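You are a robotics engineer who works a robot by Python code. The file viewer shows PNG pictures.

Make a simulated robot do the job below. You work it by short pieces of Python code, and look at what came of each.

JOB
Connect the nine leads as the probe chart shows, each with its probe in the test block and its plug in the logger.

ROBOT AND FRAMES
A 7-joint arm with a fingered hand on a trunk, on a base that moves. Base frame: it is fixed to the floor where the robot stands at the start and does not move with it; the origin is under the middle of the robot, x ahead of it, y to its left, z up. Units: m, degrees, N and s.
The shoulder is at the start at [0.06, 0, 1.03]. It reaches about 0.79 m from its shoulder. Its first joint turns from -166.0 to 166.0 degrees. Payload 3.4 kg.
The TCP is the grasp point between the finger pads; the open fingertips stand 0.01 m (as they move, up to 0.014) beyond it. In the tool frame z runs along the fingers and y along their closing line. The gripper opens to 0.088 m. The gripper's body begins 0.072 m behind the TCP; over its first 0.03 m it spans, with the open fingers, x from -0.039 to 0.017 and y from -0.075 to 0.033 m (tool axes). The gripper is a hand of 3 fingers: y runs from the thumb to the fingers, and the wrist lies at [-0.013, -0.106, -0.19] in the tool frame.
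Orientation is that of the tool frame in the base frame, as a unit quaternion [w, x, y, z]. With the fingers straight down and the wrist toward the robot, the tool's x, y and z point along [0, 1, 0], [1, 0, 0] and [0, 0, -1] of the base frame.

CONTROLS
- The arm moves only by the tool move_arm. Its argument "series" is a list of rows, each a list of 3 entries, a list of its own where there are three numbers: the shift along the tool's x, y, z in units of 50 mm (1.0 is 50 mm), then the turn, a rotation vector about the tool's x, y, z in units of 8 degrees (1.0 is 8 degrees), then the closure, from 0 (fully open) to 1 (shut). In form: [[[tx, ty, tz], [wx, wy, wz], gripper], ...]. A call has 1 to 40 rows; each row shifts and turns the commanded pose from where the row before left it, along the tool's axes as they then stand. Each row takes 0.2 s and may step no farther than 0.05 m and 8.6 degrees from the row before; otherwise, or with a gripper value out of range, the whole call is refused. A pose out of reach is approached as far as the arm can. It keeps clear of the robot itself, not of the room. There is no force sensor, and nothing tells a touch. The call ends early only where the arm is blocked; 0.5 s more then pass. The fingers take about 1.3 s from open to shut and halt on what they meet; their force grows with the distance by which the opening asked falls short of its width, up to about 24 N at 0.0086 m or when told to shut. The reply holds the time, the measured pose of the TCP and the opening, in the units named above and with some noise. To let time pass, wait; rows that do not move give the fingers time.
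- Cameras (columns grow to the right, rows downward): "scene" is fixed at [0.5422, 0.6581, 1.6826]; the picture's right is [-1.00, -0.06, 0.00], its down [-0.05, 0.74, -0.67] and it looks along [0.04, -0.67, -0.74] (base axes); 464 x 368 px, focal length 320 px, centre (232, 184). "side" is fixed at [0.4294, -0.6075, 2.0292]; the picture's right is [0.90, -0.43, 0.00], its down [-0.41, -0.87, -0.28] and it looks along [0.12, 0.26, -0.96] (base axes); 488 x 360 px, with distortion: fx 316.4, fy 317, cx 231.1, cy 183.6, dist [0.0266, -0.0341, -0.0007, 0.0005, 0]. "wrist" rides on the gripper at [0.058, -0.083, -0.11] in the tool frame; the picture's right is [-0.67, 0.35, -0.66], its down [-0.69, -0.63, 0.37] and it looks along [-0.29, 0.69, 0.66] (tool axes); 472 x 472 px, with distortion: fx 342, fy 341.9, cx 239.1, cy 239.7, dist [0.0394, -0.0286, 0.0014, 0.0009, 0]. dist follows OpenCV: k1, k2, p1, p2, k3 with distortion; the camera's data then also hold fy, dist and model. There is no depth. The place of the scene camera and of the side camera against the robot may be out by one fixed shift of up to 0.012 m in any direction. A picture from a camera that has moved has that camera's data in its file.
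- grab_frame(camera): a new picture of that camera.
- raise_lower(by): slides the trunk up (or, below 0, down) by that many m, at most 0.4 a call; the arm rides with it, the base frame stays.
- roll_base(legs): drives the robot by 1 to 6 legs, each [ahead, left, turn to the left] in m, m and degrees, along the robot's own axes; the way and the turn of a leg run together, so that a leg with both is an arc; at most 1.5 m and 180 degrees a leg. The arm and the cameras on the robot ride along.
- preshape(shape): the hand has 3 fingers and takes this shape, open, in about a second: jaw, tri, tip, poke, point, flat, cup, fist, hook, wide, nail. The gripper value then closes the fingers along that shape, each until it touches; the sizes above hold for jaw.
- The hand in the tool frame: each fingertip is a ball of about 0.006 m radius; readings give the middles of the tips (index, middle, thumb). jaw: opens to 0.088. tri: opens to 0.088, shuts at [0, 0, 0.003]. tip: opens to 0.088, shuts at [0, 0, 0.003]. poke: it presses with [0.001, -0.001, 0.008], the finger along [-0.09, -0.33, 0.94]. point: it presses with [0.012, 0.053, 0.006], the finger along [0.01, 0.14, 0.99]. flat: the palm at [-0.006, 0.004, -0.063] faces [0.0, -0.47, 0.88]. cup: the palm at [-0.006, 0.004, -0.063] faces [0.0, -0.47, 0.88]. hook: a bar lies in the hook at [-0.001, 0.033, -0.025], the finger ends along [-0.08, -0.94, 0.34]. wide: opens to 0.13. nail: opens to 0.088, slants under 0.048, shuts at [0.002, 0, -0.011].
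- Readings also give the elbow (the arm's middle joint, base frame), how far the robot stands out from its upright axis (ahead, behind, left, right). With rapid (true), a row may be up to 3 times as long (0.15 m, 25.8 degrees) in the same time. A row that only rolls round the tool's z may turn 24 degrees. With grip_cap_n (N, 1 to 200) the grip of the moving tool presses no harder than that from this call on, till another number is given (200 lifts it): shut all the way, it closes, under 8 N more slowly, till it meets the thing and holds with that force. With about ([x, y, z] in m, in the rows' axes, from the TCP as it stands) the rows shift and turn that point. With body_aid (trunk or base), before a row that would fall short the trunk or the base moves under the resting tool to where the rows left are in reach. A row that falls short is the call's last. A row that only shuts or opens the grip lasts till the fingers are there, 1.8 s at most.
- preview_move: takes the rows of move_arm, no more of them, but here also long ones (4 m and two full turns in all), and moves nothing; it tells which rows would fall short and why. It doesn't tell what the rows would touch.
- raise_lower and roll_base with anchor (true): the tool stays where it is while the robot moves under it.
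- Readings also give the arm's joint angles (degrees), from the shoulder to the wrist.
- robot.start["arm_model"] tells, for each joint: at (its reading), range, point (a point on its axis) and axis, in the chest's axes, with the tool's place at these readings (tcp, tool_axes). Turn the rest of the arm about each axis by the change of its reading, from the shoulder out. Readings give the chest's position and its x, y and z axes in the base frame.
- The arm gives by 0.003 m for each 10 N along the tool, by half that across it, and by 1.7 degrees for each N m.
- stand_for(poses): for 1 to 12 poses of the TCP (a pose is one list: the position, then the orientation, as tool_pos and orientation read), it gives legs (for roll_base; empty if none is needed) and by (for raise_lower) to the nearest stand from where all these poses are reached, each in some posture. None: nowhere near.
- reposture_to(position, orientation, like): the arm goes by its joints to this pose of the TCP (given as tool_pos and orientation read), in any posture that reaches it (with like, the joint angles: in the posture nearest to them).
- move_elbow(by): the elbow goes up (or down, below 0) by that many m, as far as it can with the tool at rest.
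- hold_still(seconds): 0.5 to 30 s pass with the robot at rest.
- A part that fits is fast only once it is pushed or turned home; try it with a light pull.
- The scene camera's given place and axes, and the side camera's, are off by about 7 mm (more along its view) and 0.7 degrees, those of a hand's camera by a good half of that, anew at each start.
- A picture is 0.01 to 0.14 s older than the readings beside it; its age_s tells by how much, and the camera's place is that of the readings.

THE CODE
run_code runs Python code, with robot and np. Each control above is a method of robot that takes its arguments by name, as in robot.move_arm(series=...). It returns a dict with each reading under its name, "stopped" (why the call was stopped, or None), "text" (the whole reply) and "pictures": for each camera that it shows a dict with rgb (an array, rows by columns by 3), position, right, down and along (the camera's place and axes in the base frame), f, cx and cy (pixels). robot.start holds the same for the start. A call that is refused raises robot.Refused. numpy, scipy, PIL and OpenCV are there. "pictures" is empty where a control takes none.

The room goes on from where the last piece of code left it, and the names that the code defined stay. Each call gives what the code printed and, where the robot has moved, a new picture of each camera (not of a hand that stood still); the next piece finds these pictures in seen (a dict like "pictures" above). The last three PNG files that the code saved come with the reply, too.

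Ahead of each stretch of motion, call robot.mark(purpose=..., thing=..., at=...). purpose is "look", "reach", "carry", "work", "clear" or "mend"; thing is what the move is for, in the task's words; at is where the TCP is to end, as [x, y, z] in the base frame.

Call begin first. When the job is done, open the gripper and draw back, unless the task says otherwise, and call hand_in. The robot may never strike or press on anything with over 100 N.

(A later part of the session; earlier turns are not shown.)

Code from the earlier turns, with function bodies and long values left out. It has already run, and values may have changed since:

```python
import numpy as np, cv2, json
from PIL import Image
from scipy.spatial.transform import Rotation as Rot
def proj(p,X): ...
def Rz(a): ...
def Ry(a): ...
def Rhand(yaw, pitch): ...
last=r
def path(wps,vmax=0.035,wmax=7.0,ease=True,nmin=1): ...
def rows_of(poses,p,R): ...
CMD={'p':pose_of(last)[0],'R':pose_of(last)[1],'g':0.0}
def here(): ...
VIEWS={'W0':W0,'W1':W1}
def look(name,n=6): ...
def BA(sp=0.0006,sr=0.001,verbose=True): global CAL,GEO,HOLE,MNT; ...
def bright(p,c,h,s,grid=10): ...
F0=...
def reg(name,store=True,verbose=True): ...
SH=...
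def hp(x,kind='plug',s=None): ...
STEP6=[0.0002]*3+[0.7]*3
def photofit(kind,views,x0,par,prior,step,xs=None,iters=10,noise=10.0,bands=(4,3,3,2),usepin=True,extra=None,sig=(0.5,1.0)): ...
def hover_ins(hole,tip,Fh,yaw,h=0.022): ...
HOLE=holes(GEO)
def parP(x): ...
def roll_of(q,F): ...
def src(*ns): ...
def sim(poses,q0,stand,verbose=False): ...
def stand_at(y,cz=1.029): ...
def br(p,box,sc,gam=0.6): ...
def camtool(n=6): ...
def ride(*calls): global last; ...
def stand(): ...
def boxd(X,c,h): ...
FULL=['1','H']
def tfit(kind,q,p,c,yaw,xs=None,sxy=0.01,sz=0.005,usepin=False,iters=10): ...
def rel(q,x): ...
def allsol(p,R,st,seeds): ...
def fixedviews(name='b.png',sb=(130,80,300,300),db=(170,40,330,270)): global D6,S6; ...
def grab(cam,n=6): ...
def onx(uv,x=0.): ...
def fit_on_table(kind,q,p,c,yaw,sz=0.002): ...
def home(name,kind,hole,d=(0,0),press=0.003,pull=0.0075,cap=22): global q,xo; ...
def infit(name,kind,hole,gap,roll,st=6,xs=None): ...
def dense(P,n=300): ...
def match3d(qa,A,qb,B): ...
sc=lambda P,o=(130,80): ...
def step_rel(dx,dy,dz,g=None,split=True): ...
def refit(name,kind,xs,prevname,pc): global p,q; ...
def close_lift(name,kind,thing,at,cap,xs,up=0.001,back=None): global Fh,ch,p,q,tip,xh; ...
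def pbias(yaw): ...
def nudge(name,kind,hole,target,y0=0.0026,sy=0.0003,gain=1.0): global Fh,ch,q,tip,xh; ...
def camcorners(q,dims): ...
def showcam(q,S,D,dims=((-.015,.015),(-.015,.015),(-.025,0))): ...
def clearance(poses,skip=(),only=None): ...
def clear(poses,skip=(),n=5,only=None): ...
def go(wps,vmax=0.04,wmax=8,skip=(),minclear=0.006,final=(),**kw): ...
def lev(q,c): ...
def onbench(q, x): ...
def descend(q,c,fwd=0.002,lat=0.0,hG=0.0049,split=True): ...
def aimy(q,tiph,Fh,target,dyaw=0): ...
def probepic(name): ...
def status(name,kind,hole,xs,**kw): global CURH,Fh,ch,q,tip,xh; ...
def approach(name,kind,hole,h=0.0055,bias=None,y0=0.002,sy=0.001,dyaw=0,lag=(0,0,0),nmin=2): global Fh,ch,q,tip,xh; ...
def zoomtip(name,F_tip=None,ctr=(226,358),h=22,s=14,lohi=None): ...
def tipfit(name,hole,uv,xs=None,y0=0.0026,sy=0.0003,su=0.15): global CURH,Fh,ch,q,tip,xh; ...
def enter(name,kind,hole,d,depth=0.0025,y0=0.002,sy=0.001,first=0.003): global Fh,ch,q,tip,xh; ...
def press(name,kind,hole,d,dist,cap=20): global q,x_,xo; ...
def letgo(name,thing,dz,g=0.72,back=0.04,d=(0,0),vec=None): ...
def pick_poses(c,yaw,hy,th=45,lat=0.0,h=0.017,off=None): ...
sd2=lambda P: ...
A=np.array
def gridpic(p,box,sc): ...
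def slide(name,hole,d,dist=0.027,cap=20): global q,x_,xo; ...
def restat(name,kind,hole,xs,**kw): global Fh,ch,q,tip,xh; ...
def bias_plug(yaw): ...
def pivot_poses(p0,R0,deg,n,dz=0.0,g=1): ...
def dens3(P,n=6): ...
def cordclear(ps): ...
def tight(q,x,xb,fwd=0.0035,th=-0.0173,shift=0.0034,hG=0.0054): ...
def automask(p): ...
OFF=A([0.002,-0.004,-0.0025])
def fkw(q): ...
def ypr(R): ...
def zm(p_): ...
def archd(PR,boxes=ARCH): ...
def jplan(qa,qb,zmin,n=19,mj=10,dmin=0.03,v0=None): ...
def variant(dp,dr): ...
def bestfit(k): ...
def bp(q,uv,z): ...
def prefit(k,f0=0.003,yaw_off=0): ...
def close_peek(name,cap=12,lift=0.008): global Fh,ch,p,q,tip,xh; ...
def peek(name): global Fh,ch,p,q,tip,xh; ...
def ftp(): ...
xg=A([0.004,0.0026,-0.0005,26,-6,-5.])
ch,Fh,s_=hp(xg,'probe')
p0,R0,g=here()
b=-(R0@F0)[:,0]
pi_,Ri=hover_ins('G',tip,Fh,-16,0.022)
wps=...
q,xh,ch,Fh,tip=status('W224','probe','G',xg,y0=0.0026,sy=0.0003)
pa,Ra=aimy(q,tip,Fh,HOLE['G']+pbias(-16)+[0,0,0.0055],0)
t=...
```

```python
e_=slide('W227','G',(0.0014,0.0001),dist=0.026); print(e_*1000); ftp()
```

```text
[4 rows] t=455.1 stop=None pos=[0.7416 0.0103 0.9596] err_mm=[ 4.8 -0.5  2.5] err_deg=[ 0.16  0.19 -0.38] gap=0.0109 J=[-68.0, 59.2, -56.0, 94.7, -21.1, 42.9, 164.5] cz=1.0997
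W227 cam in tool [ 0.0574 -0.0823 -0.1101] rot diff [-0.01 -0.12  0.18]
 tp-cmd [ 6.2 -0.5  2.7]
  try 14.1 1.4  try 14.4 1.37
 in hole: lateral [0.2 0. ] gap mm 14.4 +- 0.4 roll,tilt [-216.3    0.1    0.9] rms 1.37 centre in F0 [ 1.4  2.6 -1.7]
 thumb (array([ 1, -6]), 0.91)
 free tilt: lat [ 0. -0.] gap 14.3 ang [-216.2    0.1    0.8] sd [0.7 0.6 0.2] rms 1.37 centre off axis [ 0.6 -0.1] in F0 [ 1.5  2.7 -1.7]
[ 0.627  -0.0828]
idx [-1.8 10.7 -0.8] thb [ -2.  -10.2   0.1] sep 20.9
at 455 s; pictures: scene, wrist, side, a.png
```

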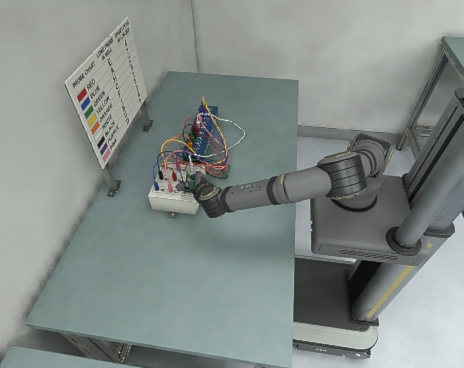

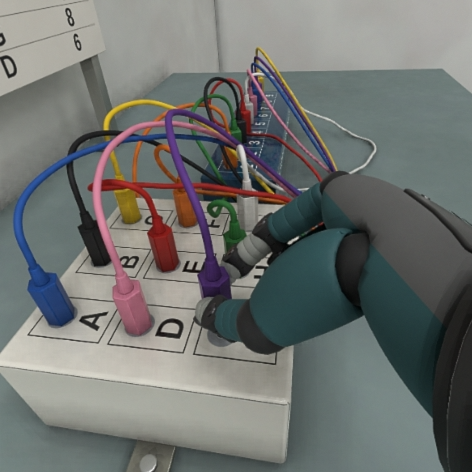

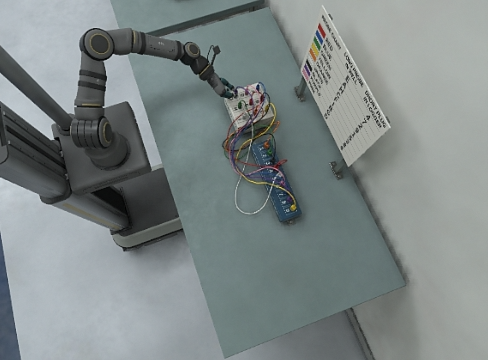

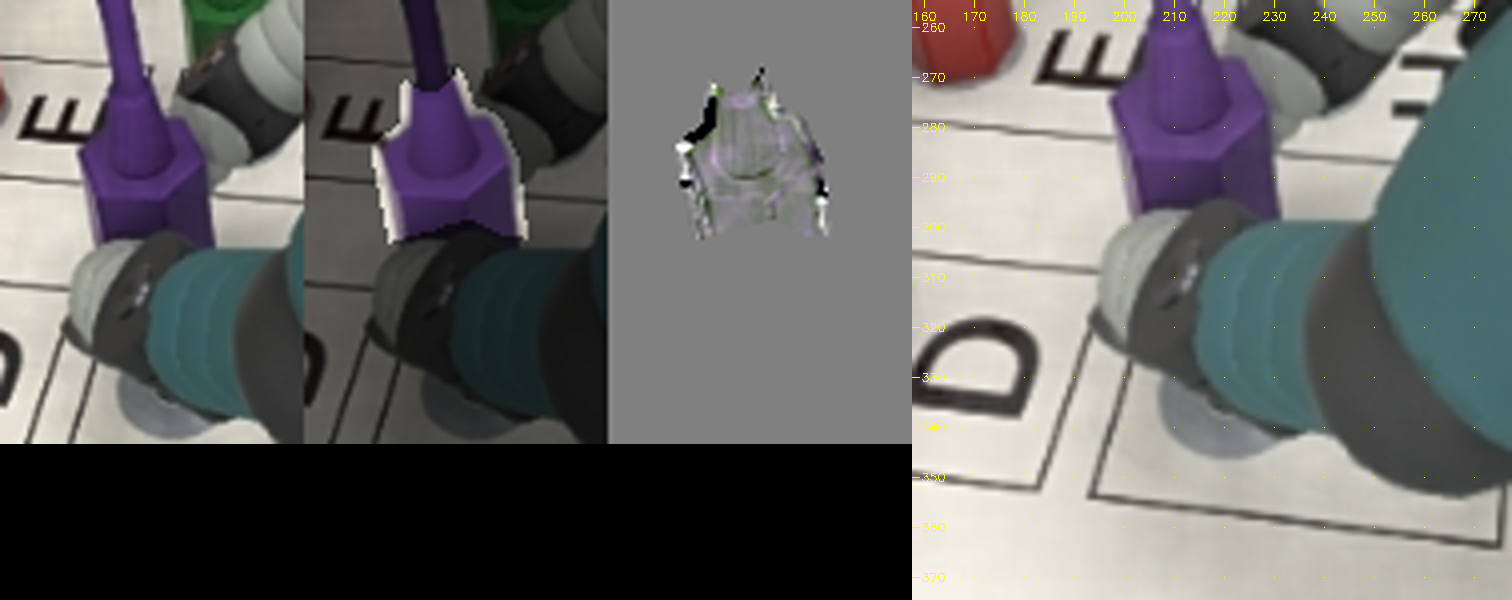

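```python
press('W228','probe','G',(0.0013,-0.0002),0.0185,cap=24); ftp()
```

```text
[3 rows] t=456.4 stop=None pos=[0.742  0.01   0.9465] err_mm=[ 3.9 -0.6  7.9] err_deg=[ 0.05 -0.26 -0.25] gap=0.0095 J=[-69.7, 64.2, -59.0, 94.3, -14.2, 41.2, 161.6] cz=1.099
W228 cam in tool [ 0.0574 -0.0832 -0.1087] rot diff [0.06 0.18 0.04]
 tp-cmd [ 5.1 -0.1  6.6]
  try 0.2 1.37  try 0.4 1.49
 in hole: lateral [0.3 0.1] gap mm 0.2 +- 0.3 roll,tilt [-218.5    0.1    0.8] rms 1.37 centre in F0 [ 1.   2.8 -1.5]
 thumb (array([ 2, -9]), 0.92)
 free tilt: lat [0.1 0.1] gap -0.0 ang [-218.6    0.2    0.7] sd [0.6 0.7 0.3] rms 1.35 centre off axis [ 0.6 -0. ] in F0 [ 1.2  2.9 -1.5]
idx [-1.8 10.7 -0.8] thb [-2.  -8.9 -0.3] sep 19.6
at 456 s; pictures: scene, wrist, side, a.png
```

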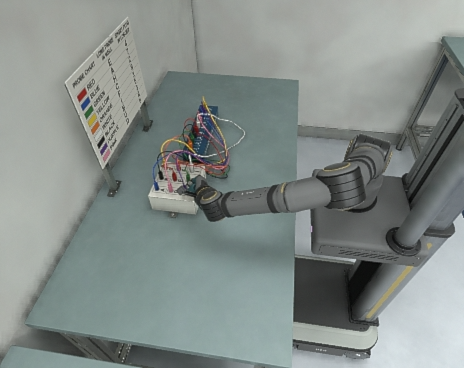

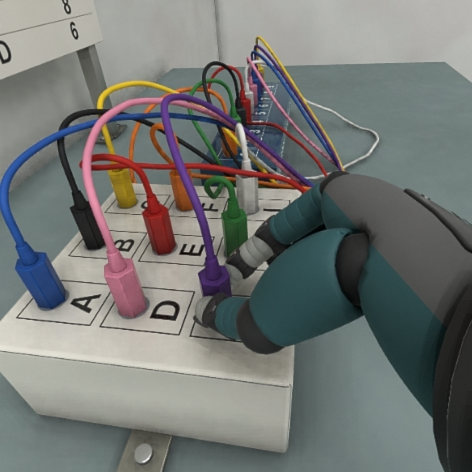

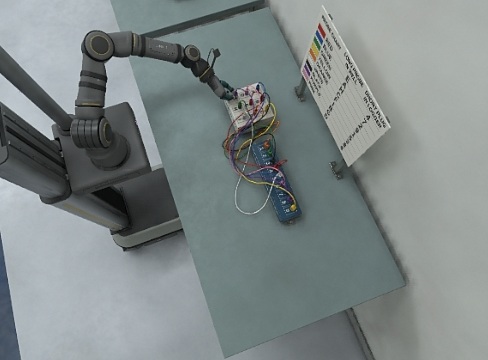

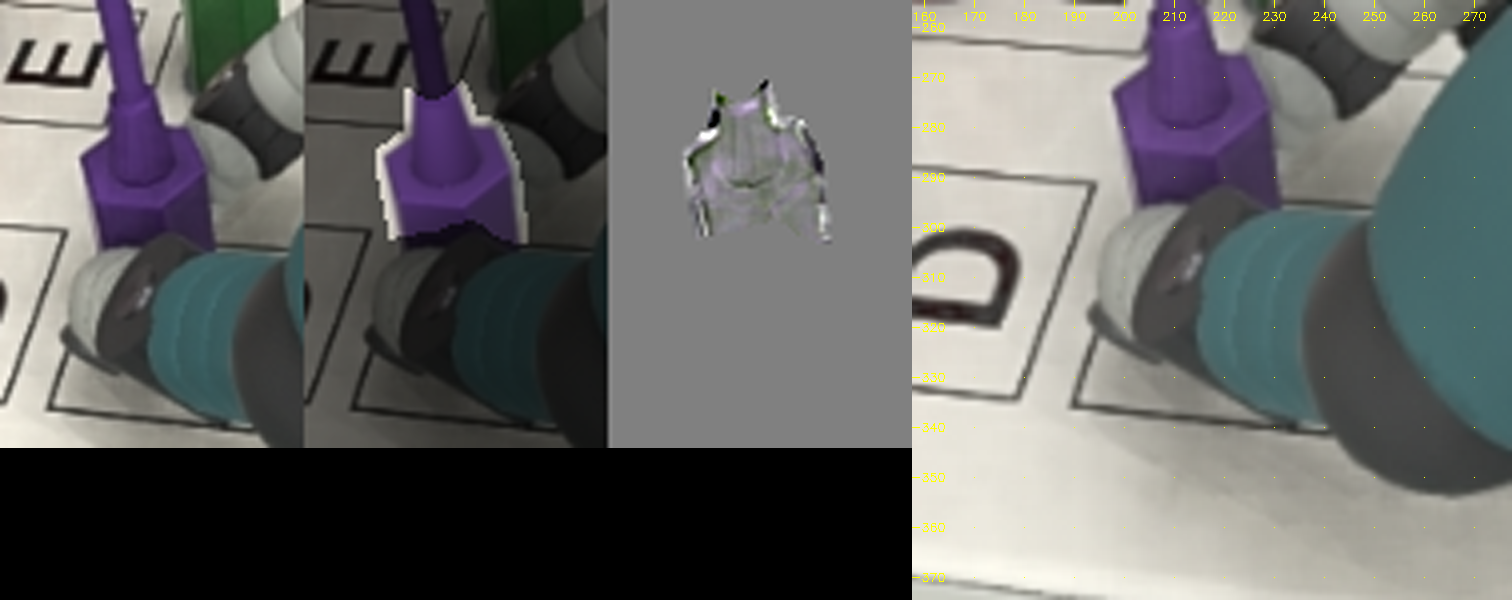

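```python
Image.fromarray(bright(VIEWS['W228'],(140,235),125,6)).save('a.png')
ROLL={'A':-216,'D':-219,'E':-134,'F':-196,'I':-194}
def seat(name,kind,h,rolls,verbose=True):
    best=None
    for ro in rolls:
        p_=VIEWS[name]; q_=CAL[name]; s=dict(SH[kind],pin=0.003)
        def par(x): 
            F=Rot.from_rotvec(np.radians([x[4],x[5],0])).as_matrix()@Rz(x[3])@Ry(90); return [(HOLE[h]+[x[0],x[1],0]-F[:,0]*(s['L']/2+x[2]),F,s)]
        try:
            x,sd_,e,PH=photofit(kind,[(q_,p_,automask(p_))],[0,0,0.0003,ro,0,0],par,[.0002,.0002,.01,30,1.0,1.0],STEP6,iters=10,usepin=False)
        except Exception as ex: print(h,'fail',ex); continue
        if best is None or e<best[0]: best=(e,x,sd_)
    e,x,sd_=best; print(name,h,'gap',round(x[2]*1000,1),'+-',round(sd_[2]*1000,1),'lat',(x[:2]*1000).round(1),'ang',x[3:].round(1),'rms',round(e,2)); return x
SE={}
for h in 'ADEBHCFI':
    SE[h]=seat('W228','probe',h,[ROLL[h]] if h in ROLL else [-180,-200,-220])
```

```text
W228 A gap -0.4 +- 0.2 lat [-0.1  0.2] ang [-215.9    1.2    1.4] rms 1.47
W228 D gap -0.1 +- 0.2 lat [0.1 0.2] ang [-218.9    0.8    0.8] rms 1.52
W228 E gap -0.5 +- 0.2 lat [0.2 0.3] ang [-134.3    0.9    0.8] rms 1.57
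W228 B gap -0.3 +- 0.2 lat [-0.5 -0.3] ang [-174.5    0.7    1.4] rms 1.64
W228 H gap -0.1 +- 0.2 lat [ 0. -0.] ang [-219.5   -0.6    0.3] rms 1.78
W228 C gap -0.3 +- 0.2 lat [0.1 0.1] ang [-203.4    0.6   -0.2] rms 2.11
W228 F gap -0.7 +- 0.2 lat [-0.1 -0. ] ang [-199.8   -0.2    0.8] rms 2.48
W228 I gap -0.1 +- 0.2 lat [0. 0.] ang [-195.4    0.2    0.2] rms 2.14
at 456 s; pictures: a.png
```

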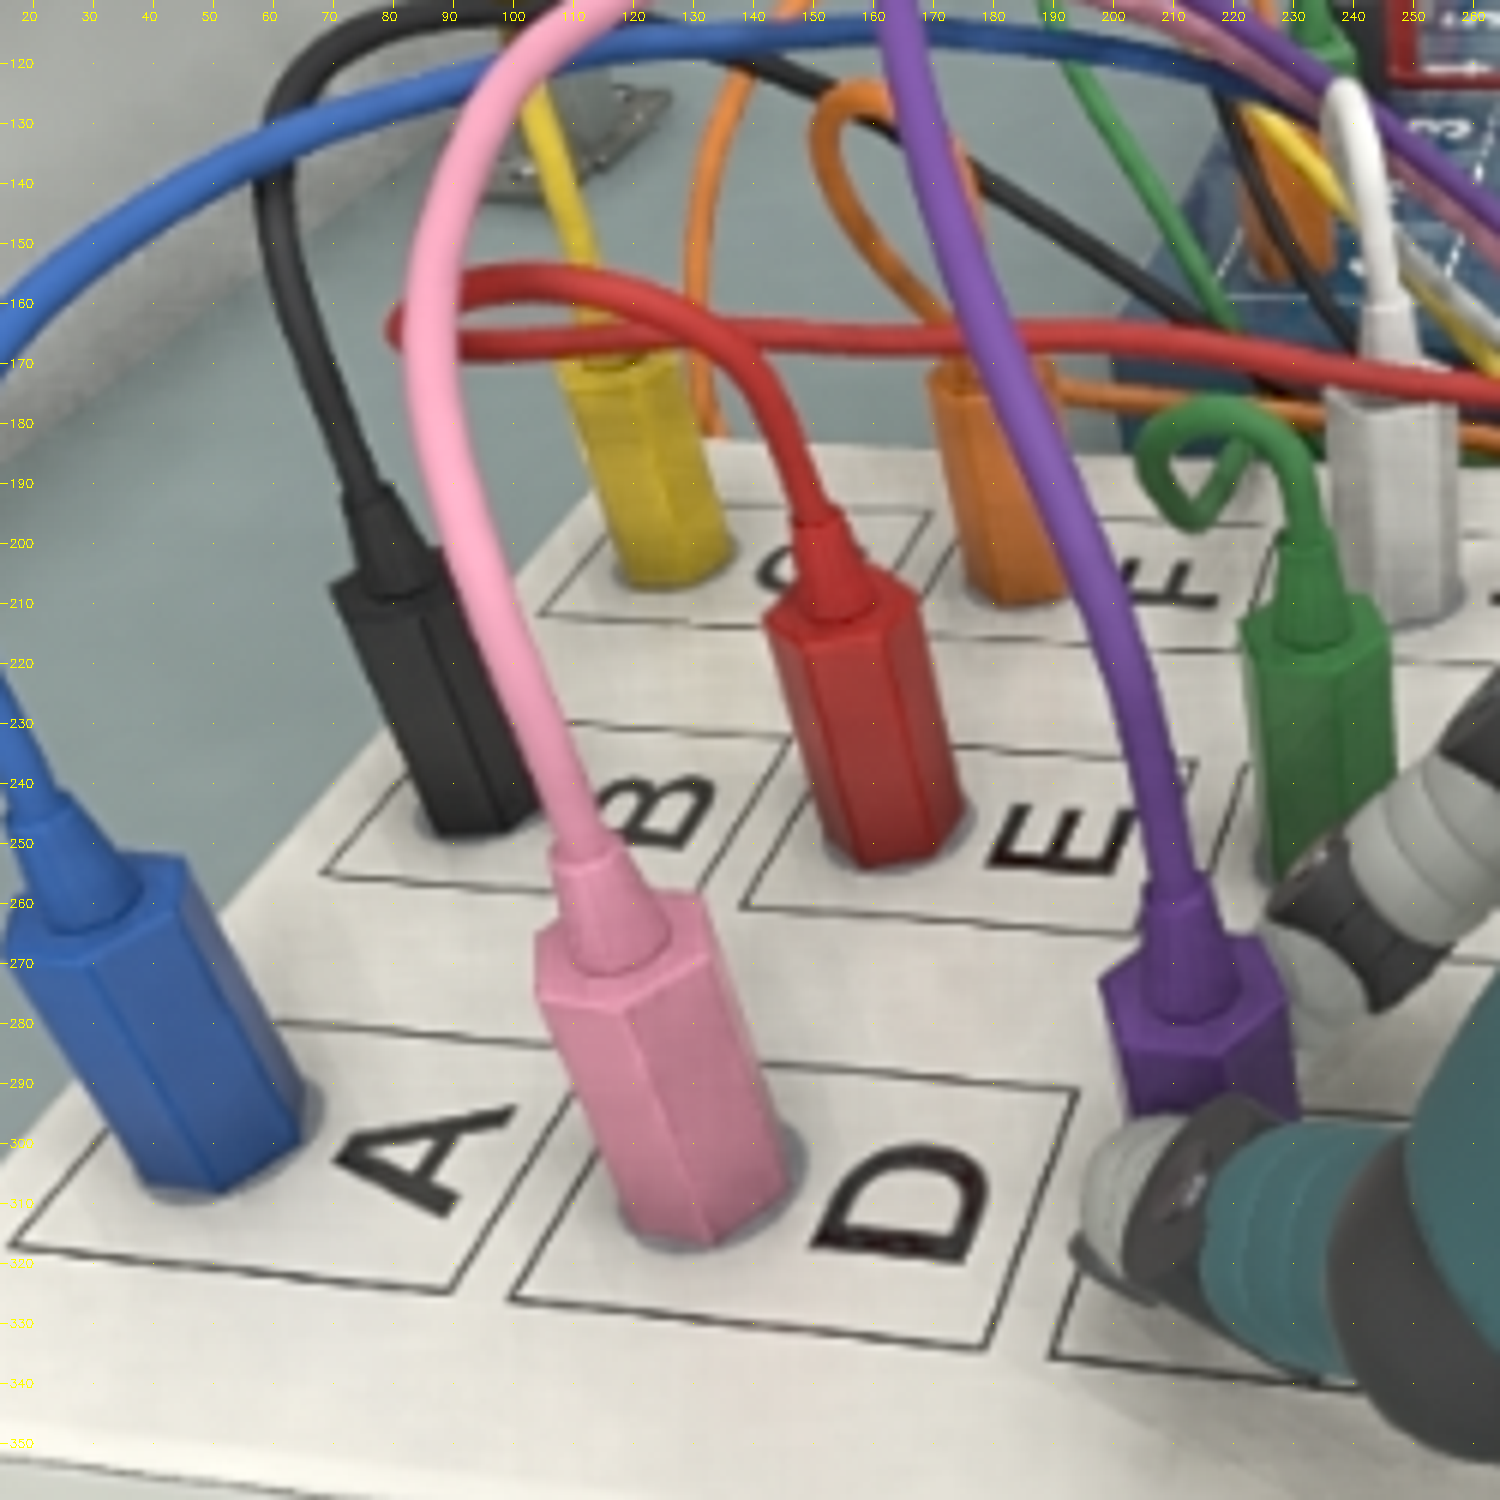

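```python
q=letgo('W229','purple lead probe',0.0065,g=0.74,vec=(-0.045,0.016,0.05))
FULL.append('G'); SE['G']=seat('W229','probe','G',[-218])
def predict(name,ctr,half,s):
    q_=CAL[name]; a=bright(VIEWS[name],ctr,half,s).copy(); b=a.copy()
    for h in '123456789':
        for z,col in ((0,(255,0,255)),(0.0281,(0,255,255)),(0.0382,(0,255,0))):
            u=proj(q_,HOLE[h]+[0,0,z])[0]; px=((u-A(ctr)+half+0.5)*s).astype(int)
            cv2.drawMarker(b,tuple(int(v) for v in px),col,cv2.MARKER_CROSS,7,1)
        cv2.putText(b,h,(int(px[0])+8,int(px[1])),0,0.5,(255,255,0),1)
    return np.hstack([a,b])
c5=np.round(proj(CAL['W229'],HOLE['4']+[0,0,0.02])[0]).astype(int); print(c5)
Image.fromarray(predict('W229',tuple(c5),55,8)).save('a.png'); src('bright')
```

```text
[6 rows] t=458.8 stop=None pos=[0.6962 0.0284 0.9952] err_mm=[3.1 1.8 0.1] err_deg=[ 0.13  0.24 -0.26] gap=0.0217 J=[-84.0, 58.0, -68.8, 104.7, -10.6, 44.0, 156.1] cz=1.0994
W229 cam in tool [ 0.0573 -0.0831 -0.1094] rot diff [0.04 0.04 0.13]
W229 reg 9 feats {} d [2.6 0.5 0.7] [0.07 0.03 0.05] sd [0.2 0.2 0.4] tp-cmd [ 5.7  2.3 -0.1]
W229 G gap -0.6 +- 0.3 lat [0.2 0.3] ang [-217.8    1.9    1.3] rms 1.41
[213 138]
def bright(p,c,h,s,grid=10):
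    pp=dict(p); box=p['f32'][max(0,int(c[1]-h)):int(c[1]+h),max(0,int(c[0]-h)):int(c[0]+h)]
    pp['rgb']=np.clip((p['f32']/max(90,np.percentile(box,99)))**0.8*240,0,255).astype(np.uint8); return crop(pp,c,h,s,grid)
at 459 s; pictures: scene, wrist, side, a.png
```

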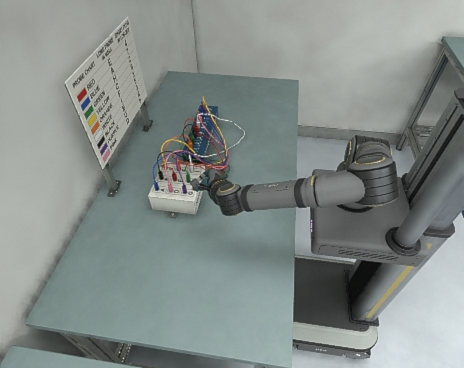

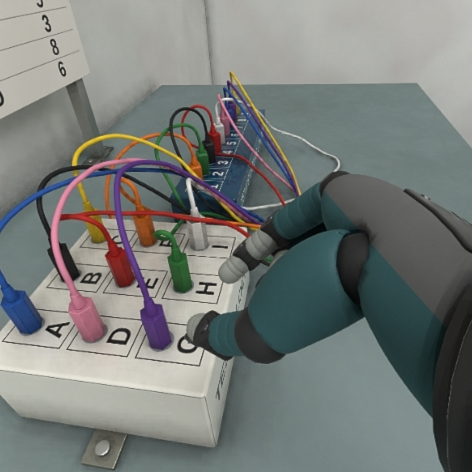

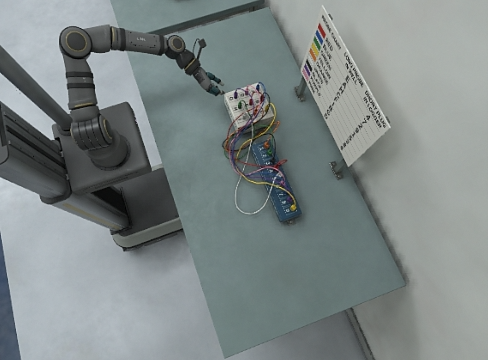

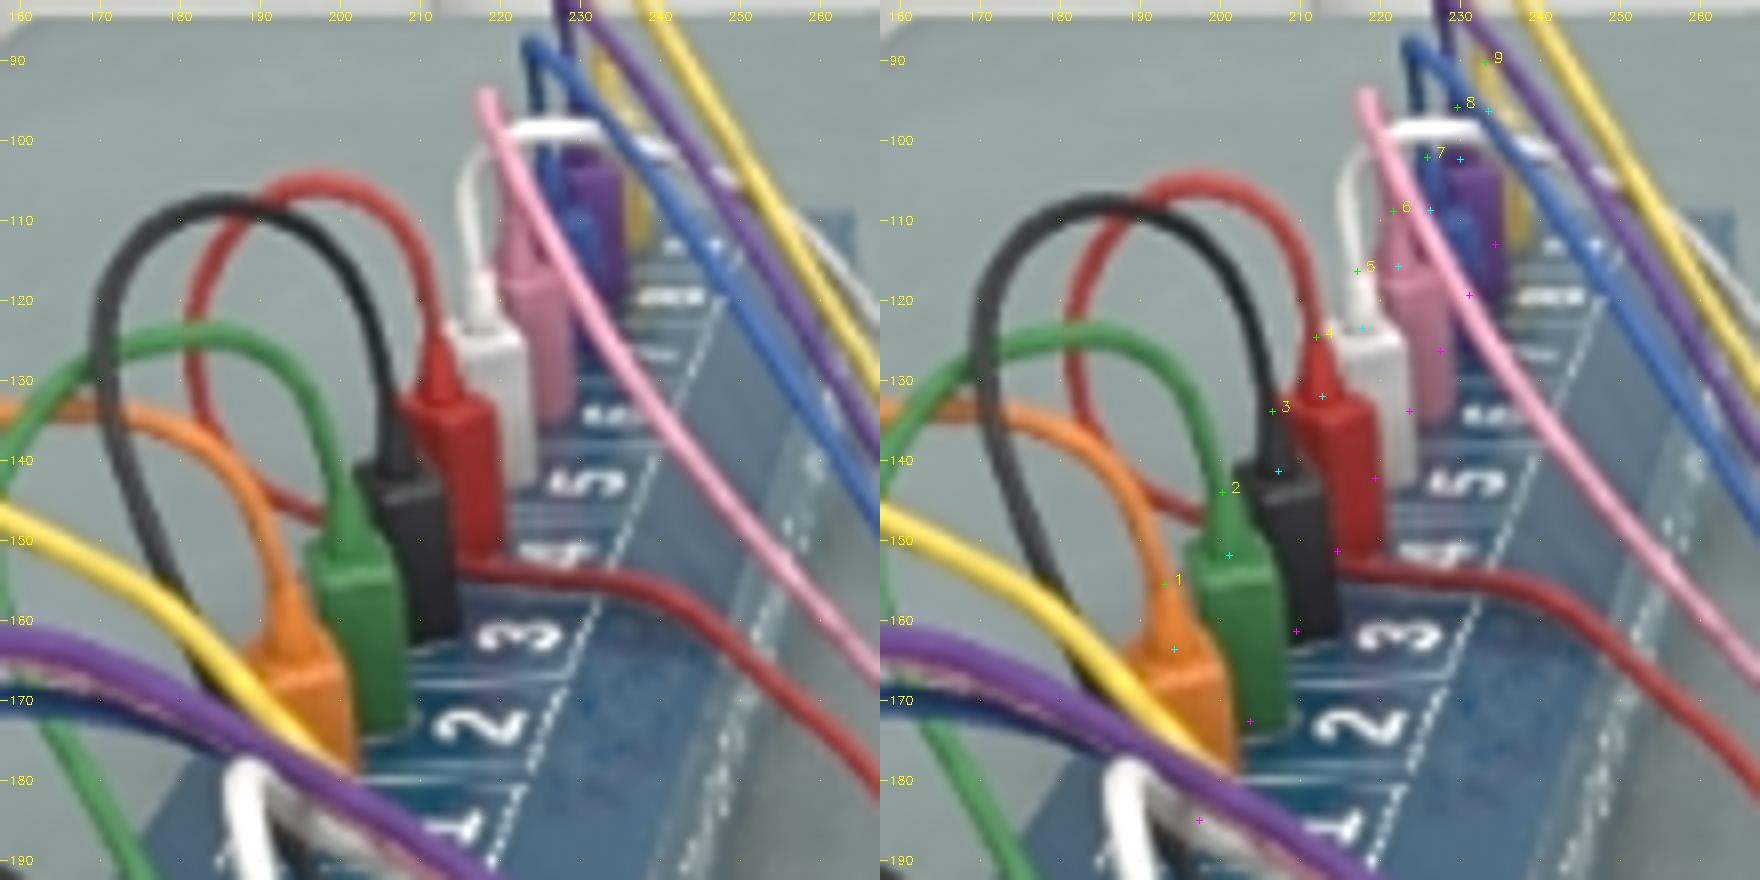

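```python
PR_={'1':-161,'2':-161,'3':-153,'4':-130,'5':-157,'6':-137,'7':-142,'8':-146,'9':-156}
def outline(name,ctr,half,s,gap=0.0):
    q_=CAL[name]; a=bright(VIEWS[name],ctr,half,s).copy(); b=a.copy(); S_=SH['plug']
    for h,ro in PR_.items():
        F=Rz(ro)@Ry(90)
        cs=A([[sy*(S_['W']/2-0.0007),sz*(S_['H']/2-0.0007)] for sy,sz in((1,1),(1,-1),(-1,-1),(-1,1))])
        for z,col in ((gap+S_['L'],(0,255,255)),(gap,(255,0,255))):
            X=HOLE[h]+[0,0,z]+cs[:,:1]*F[:,1]+cs[:,1:]*F[:,2]; u=(proj(q_,X)-A(ctr)+half+0.5)*s
            cv2.polylines(b,[np.round(u*16).astype(np.int32)],True,col,1,cv2.LINE_AA,4)
    return np.hstack([a,b])
Image.fromarray(outline('W229',(224,118),32,14)).save('a.png')
for pf,Rf in (([0.57,-0.02,1.06],Rhand(-12,48)),([0.58,-0.06,1.06],Rhand(-10,45)),([0.58,0.02,1.07],Rhand(-18,48))):
    w=[(A([0.645,0.025,1.035]),CMD['R'],0.5),(A(pf),Rf,0.0)]; ps=path([here()]+w,vmax=0.04,wmax=8)
    print(pf,robot.preview_move(series=rows_of(ps,CMD['p'],CMD['R']))['text'].split('\n')[0]); print(sim(ps,last['joint angles'],stand())[0].round(0), (archd([(a,b) for a,b,g in ps]).min(1)*1000).round())
```

```text
[0.57, -0.02, 1.06] every row is in reach
[-126.   39. -106.  137.  -22.   43.  147.] [ 33.  57.  86. 115. 129.]
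[0.58, -0.06, 1.06] every row is in reach
[-122.   40. -109.  141.  -25.   31.  146.] [ 32.  53.  78.  97. 110. 115.]
[0.58, 0.02, 1.07] every row is in reach
[-119.   40.  -96.  125.  -17.   55.  151.] [ 32.  52.  78. 109. 125.]
at 459 s; pictures: scene, wrist, side, a.png
```

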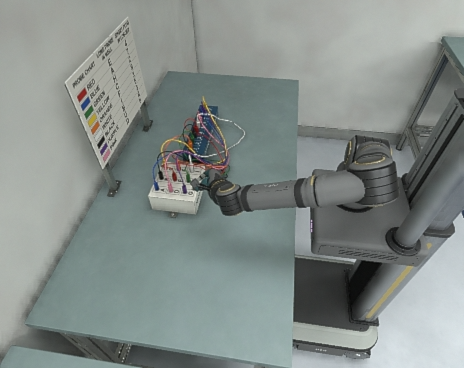

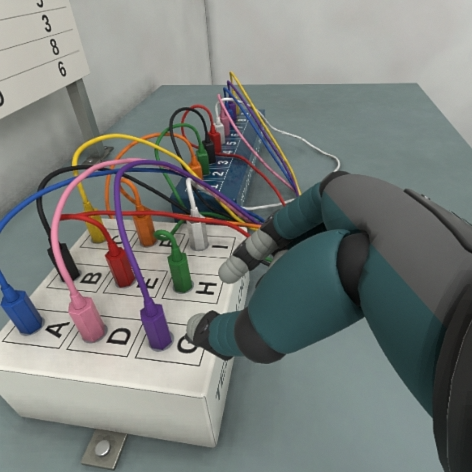

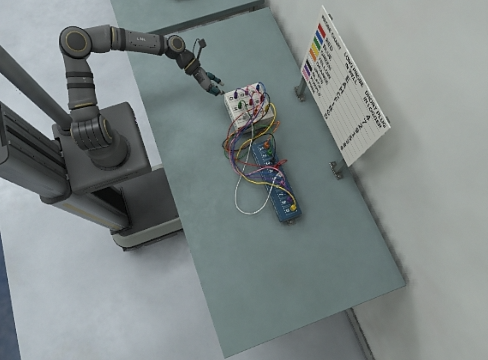

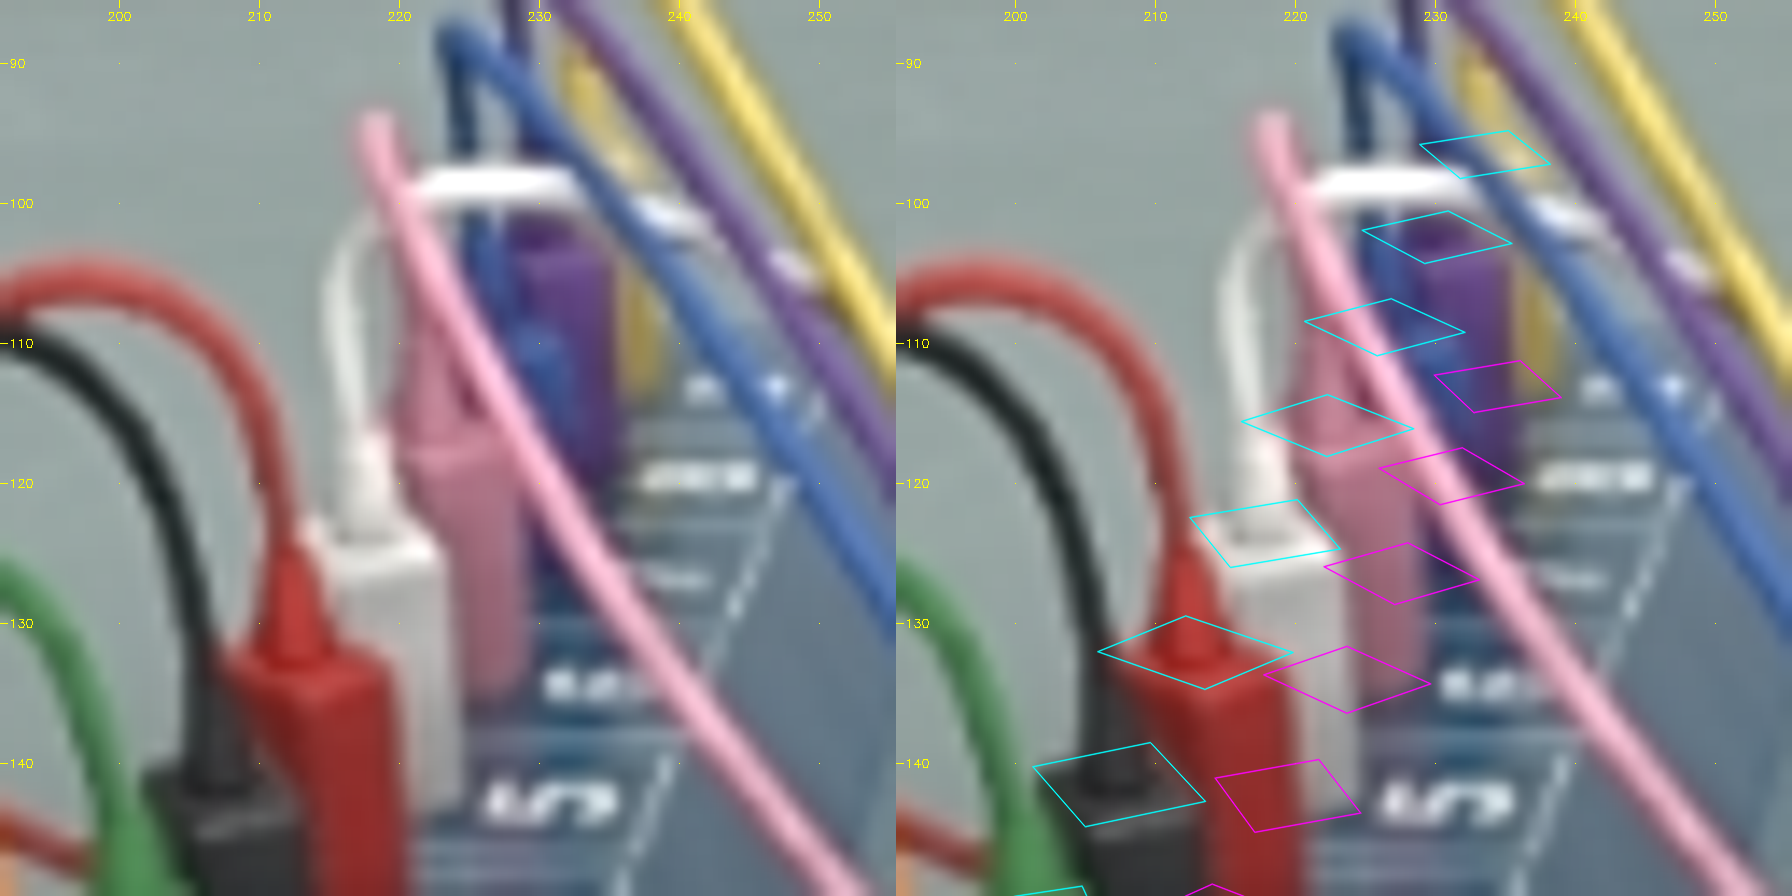

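```python
w=[(A([0.665,0.04,1.045]),Rhand(-19,48),0.68),(A([0.62,0.06,1.12]),Rhand(-24,58),0.0)]
ps=path([here()]+w,vmax=0.025,wmax=6); r=sim(ps,last['joint angles'],stand(),True)
robot.mark(purpose='clear',thing='purple lead probe',at=[0.62,0.06,1.12])
go(w,vmax=0.025,wmax=6)
p=look('W230',12); q=reg('W230')
fixedviews('b.png',sb=(130,60,300,300))
c5=np.round(proj(q,HOLE['4']+[0,0,0.02])[0]).astype(int); print(c5)
Image.fromarray(outline('W230',tuple(c5),55,8)).save('a.png')
```

```text
[0.687 0.029 1.006] [-86.  55. -70. 106. -11.  46. 155.] 0.0 [0.29 0.21 1.24]
[0.676 0.035 1.027] [-88.  50. -72. 106. -11.  51. 152.] 0.0 [0.28 0.2  1.26]
[0.663 0.041 1.048] [-90.  46. -74. 105. -12.  56. 149.] 0.0 [0.27 0.18 1.27]
[0.651 0.046 1.068] [-92.  42. -76. 103. -12.  62. 146.] 0.0 [0.27 0.17 1.29]
[0.639 0.052 1.089] [-94.  39. -78. 101. -12.  69. 144.] 0.0 [0.26 0.16 1.3 ]
[0.626 0.057 1.11 ] [-95.  37. -79.  98. -13.  75. 142.] 0.0 [0.26 0.16 1.3 ]
[0.62 0.06 1.12] [-96.  36. -80.  96. -13.  78. 141.] 0.0 [0.25 0.15 1.31]
clear mm: [(63, 'tcp', 'G', 0), (72, 'tcp', 'block', 0), (82, 'thumb2', 'G', 0), (83, 'thumb2', 'block', 0), (85, 'tcp', 'H', 0)]
[7 rows] t=460.7 stop=None pos=[0.6259 0.06   1.1222] err_mm=[5.9 0.  2.2] err_deg=[ 0.46  0.08 -0.15] gap=0.0827 J=[-93.8, 36.2, -79.0, 94.7, -11.7, 78.6, 139.4] cz=1.0994
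W230 cam in tool [ 0.0583 -0.082  -0.1074] rot diff [ 0.15 -0.02 -0.03]
W230 no features; tp-cmd [ 7.  -1.9  0.4]
[113 149]
at 461 s; pictures: scene, wrist, side, b.png, a.png
```

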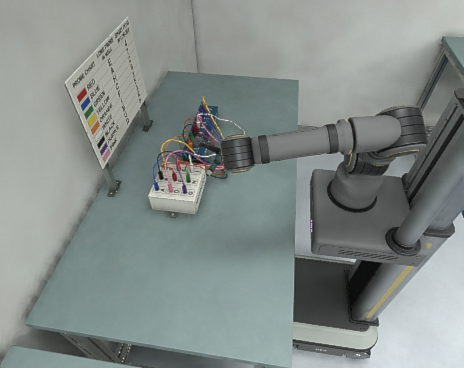

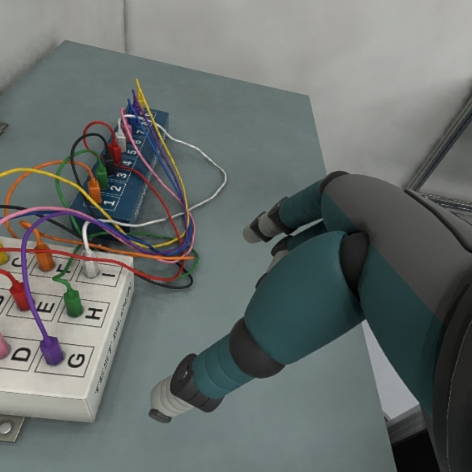

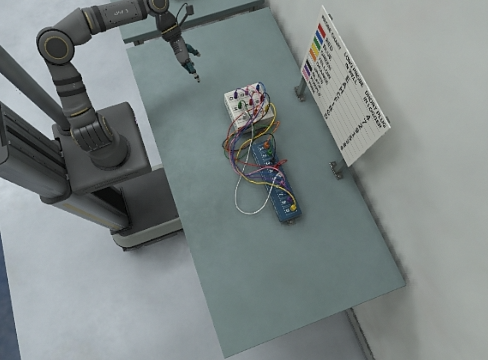

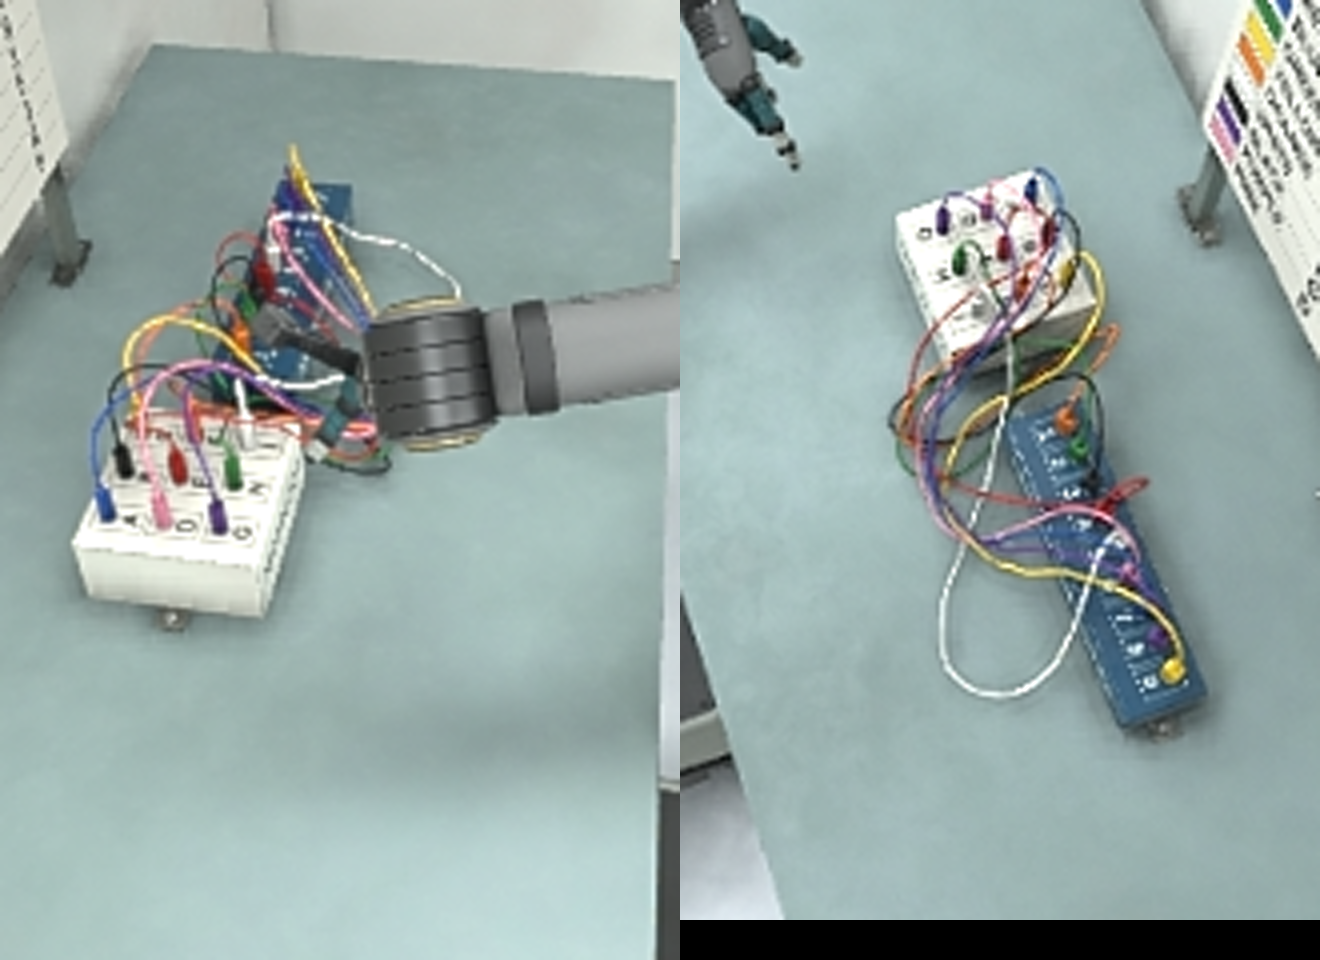

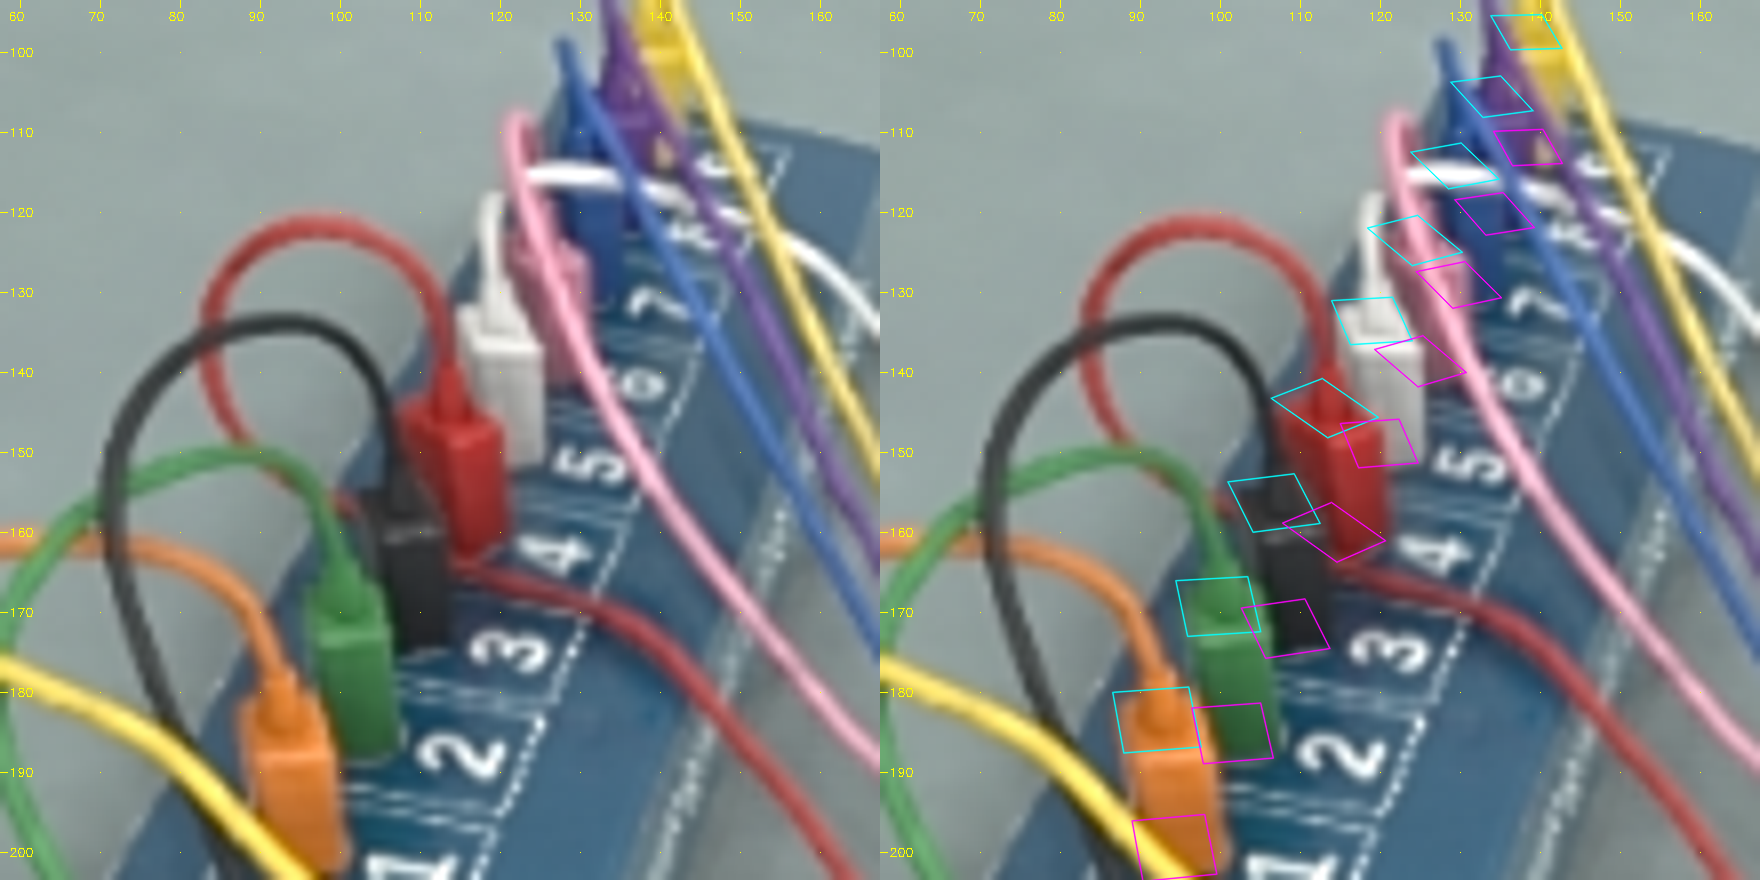

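Request:
hand_in()

```text
Handed in.
```

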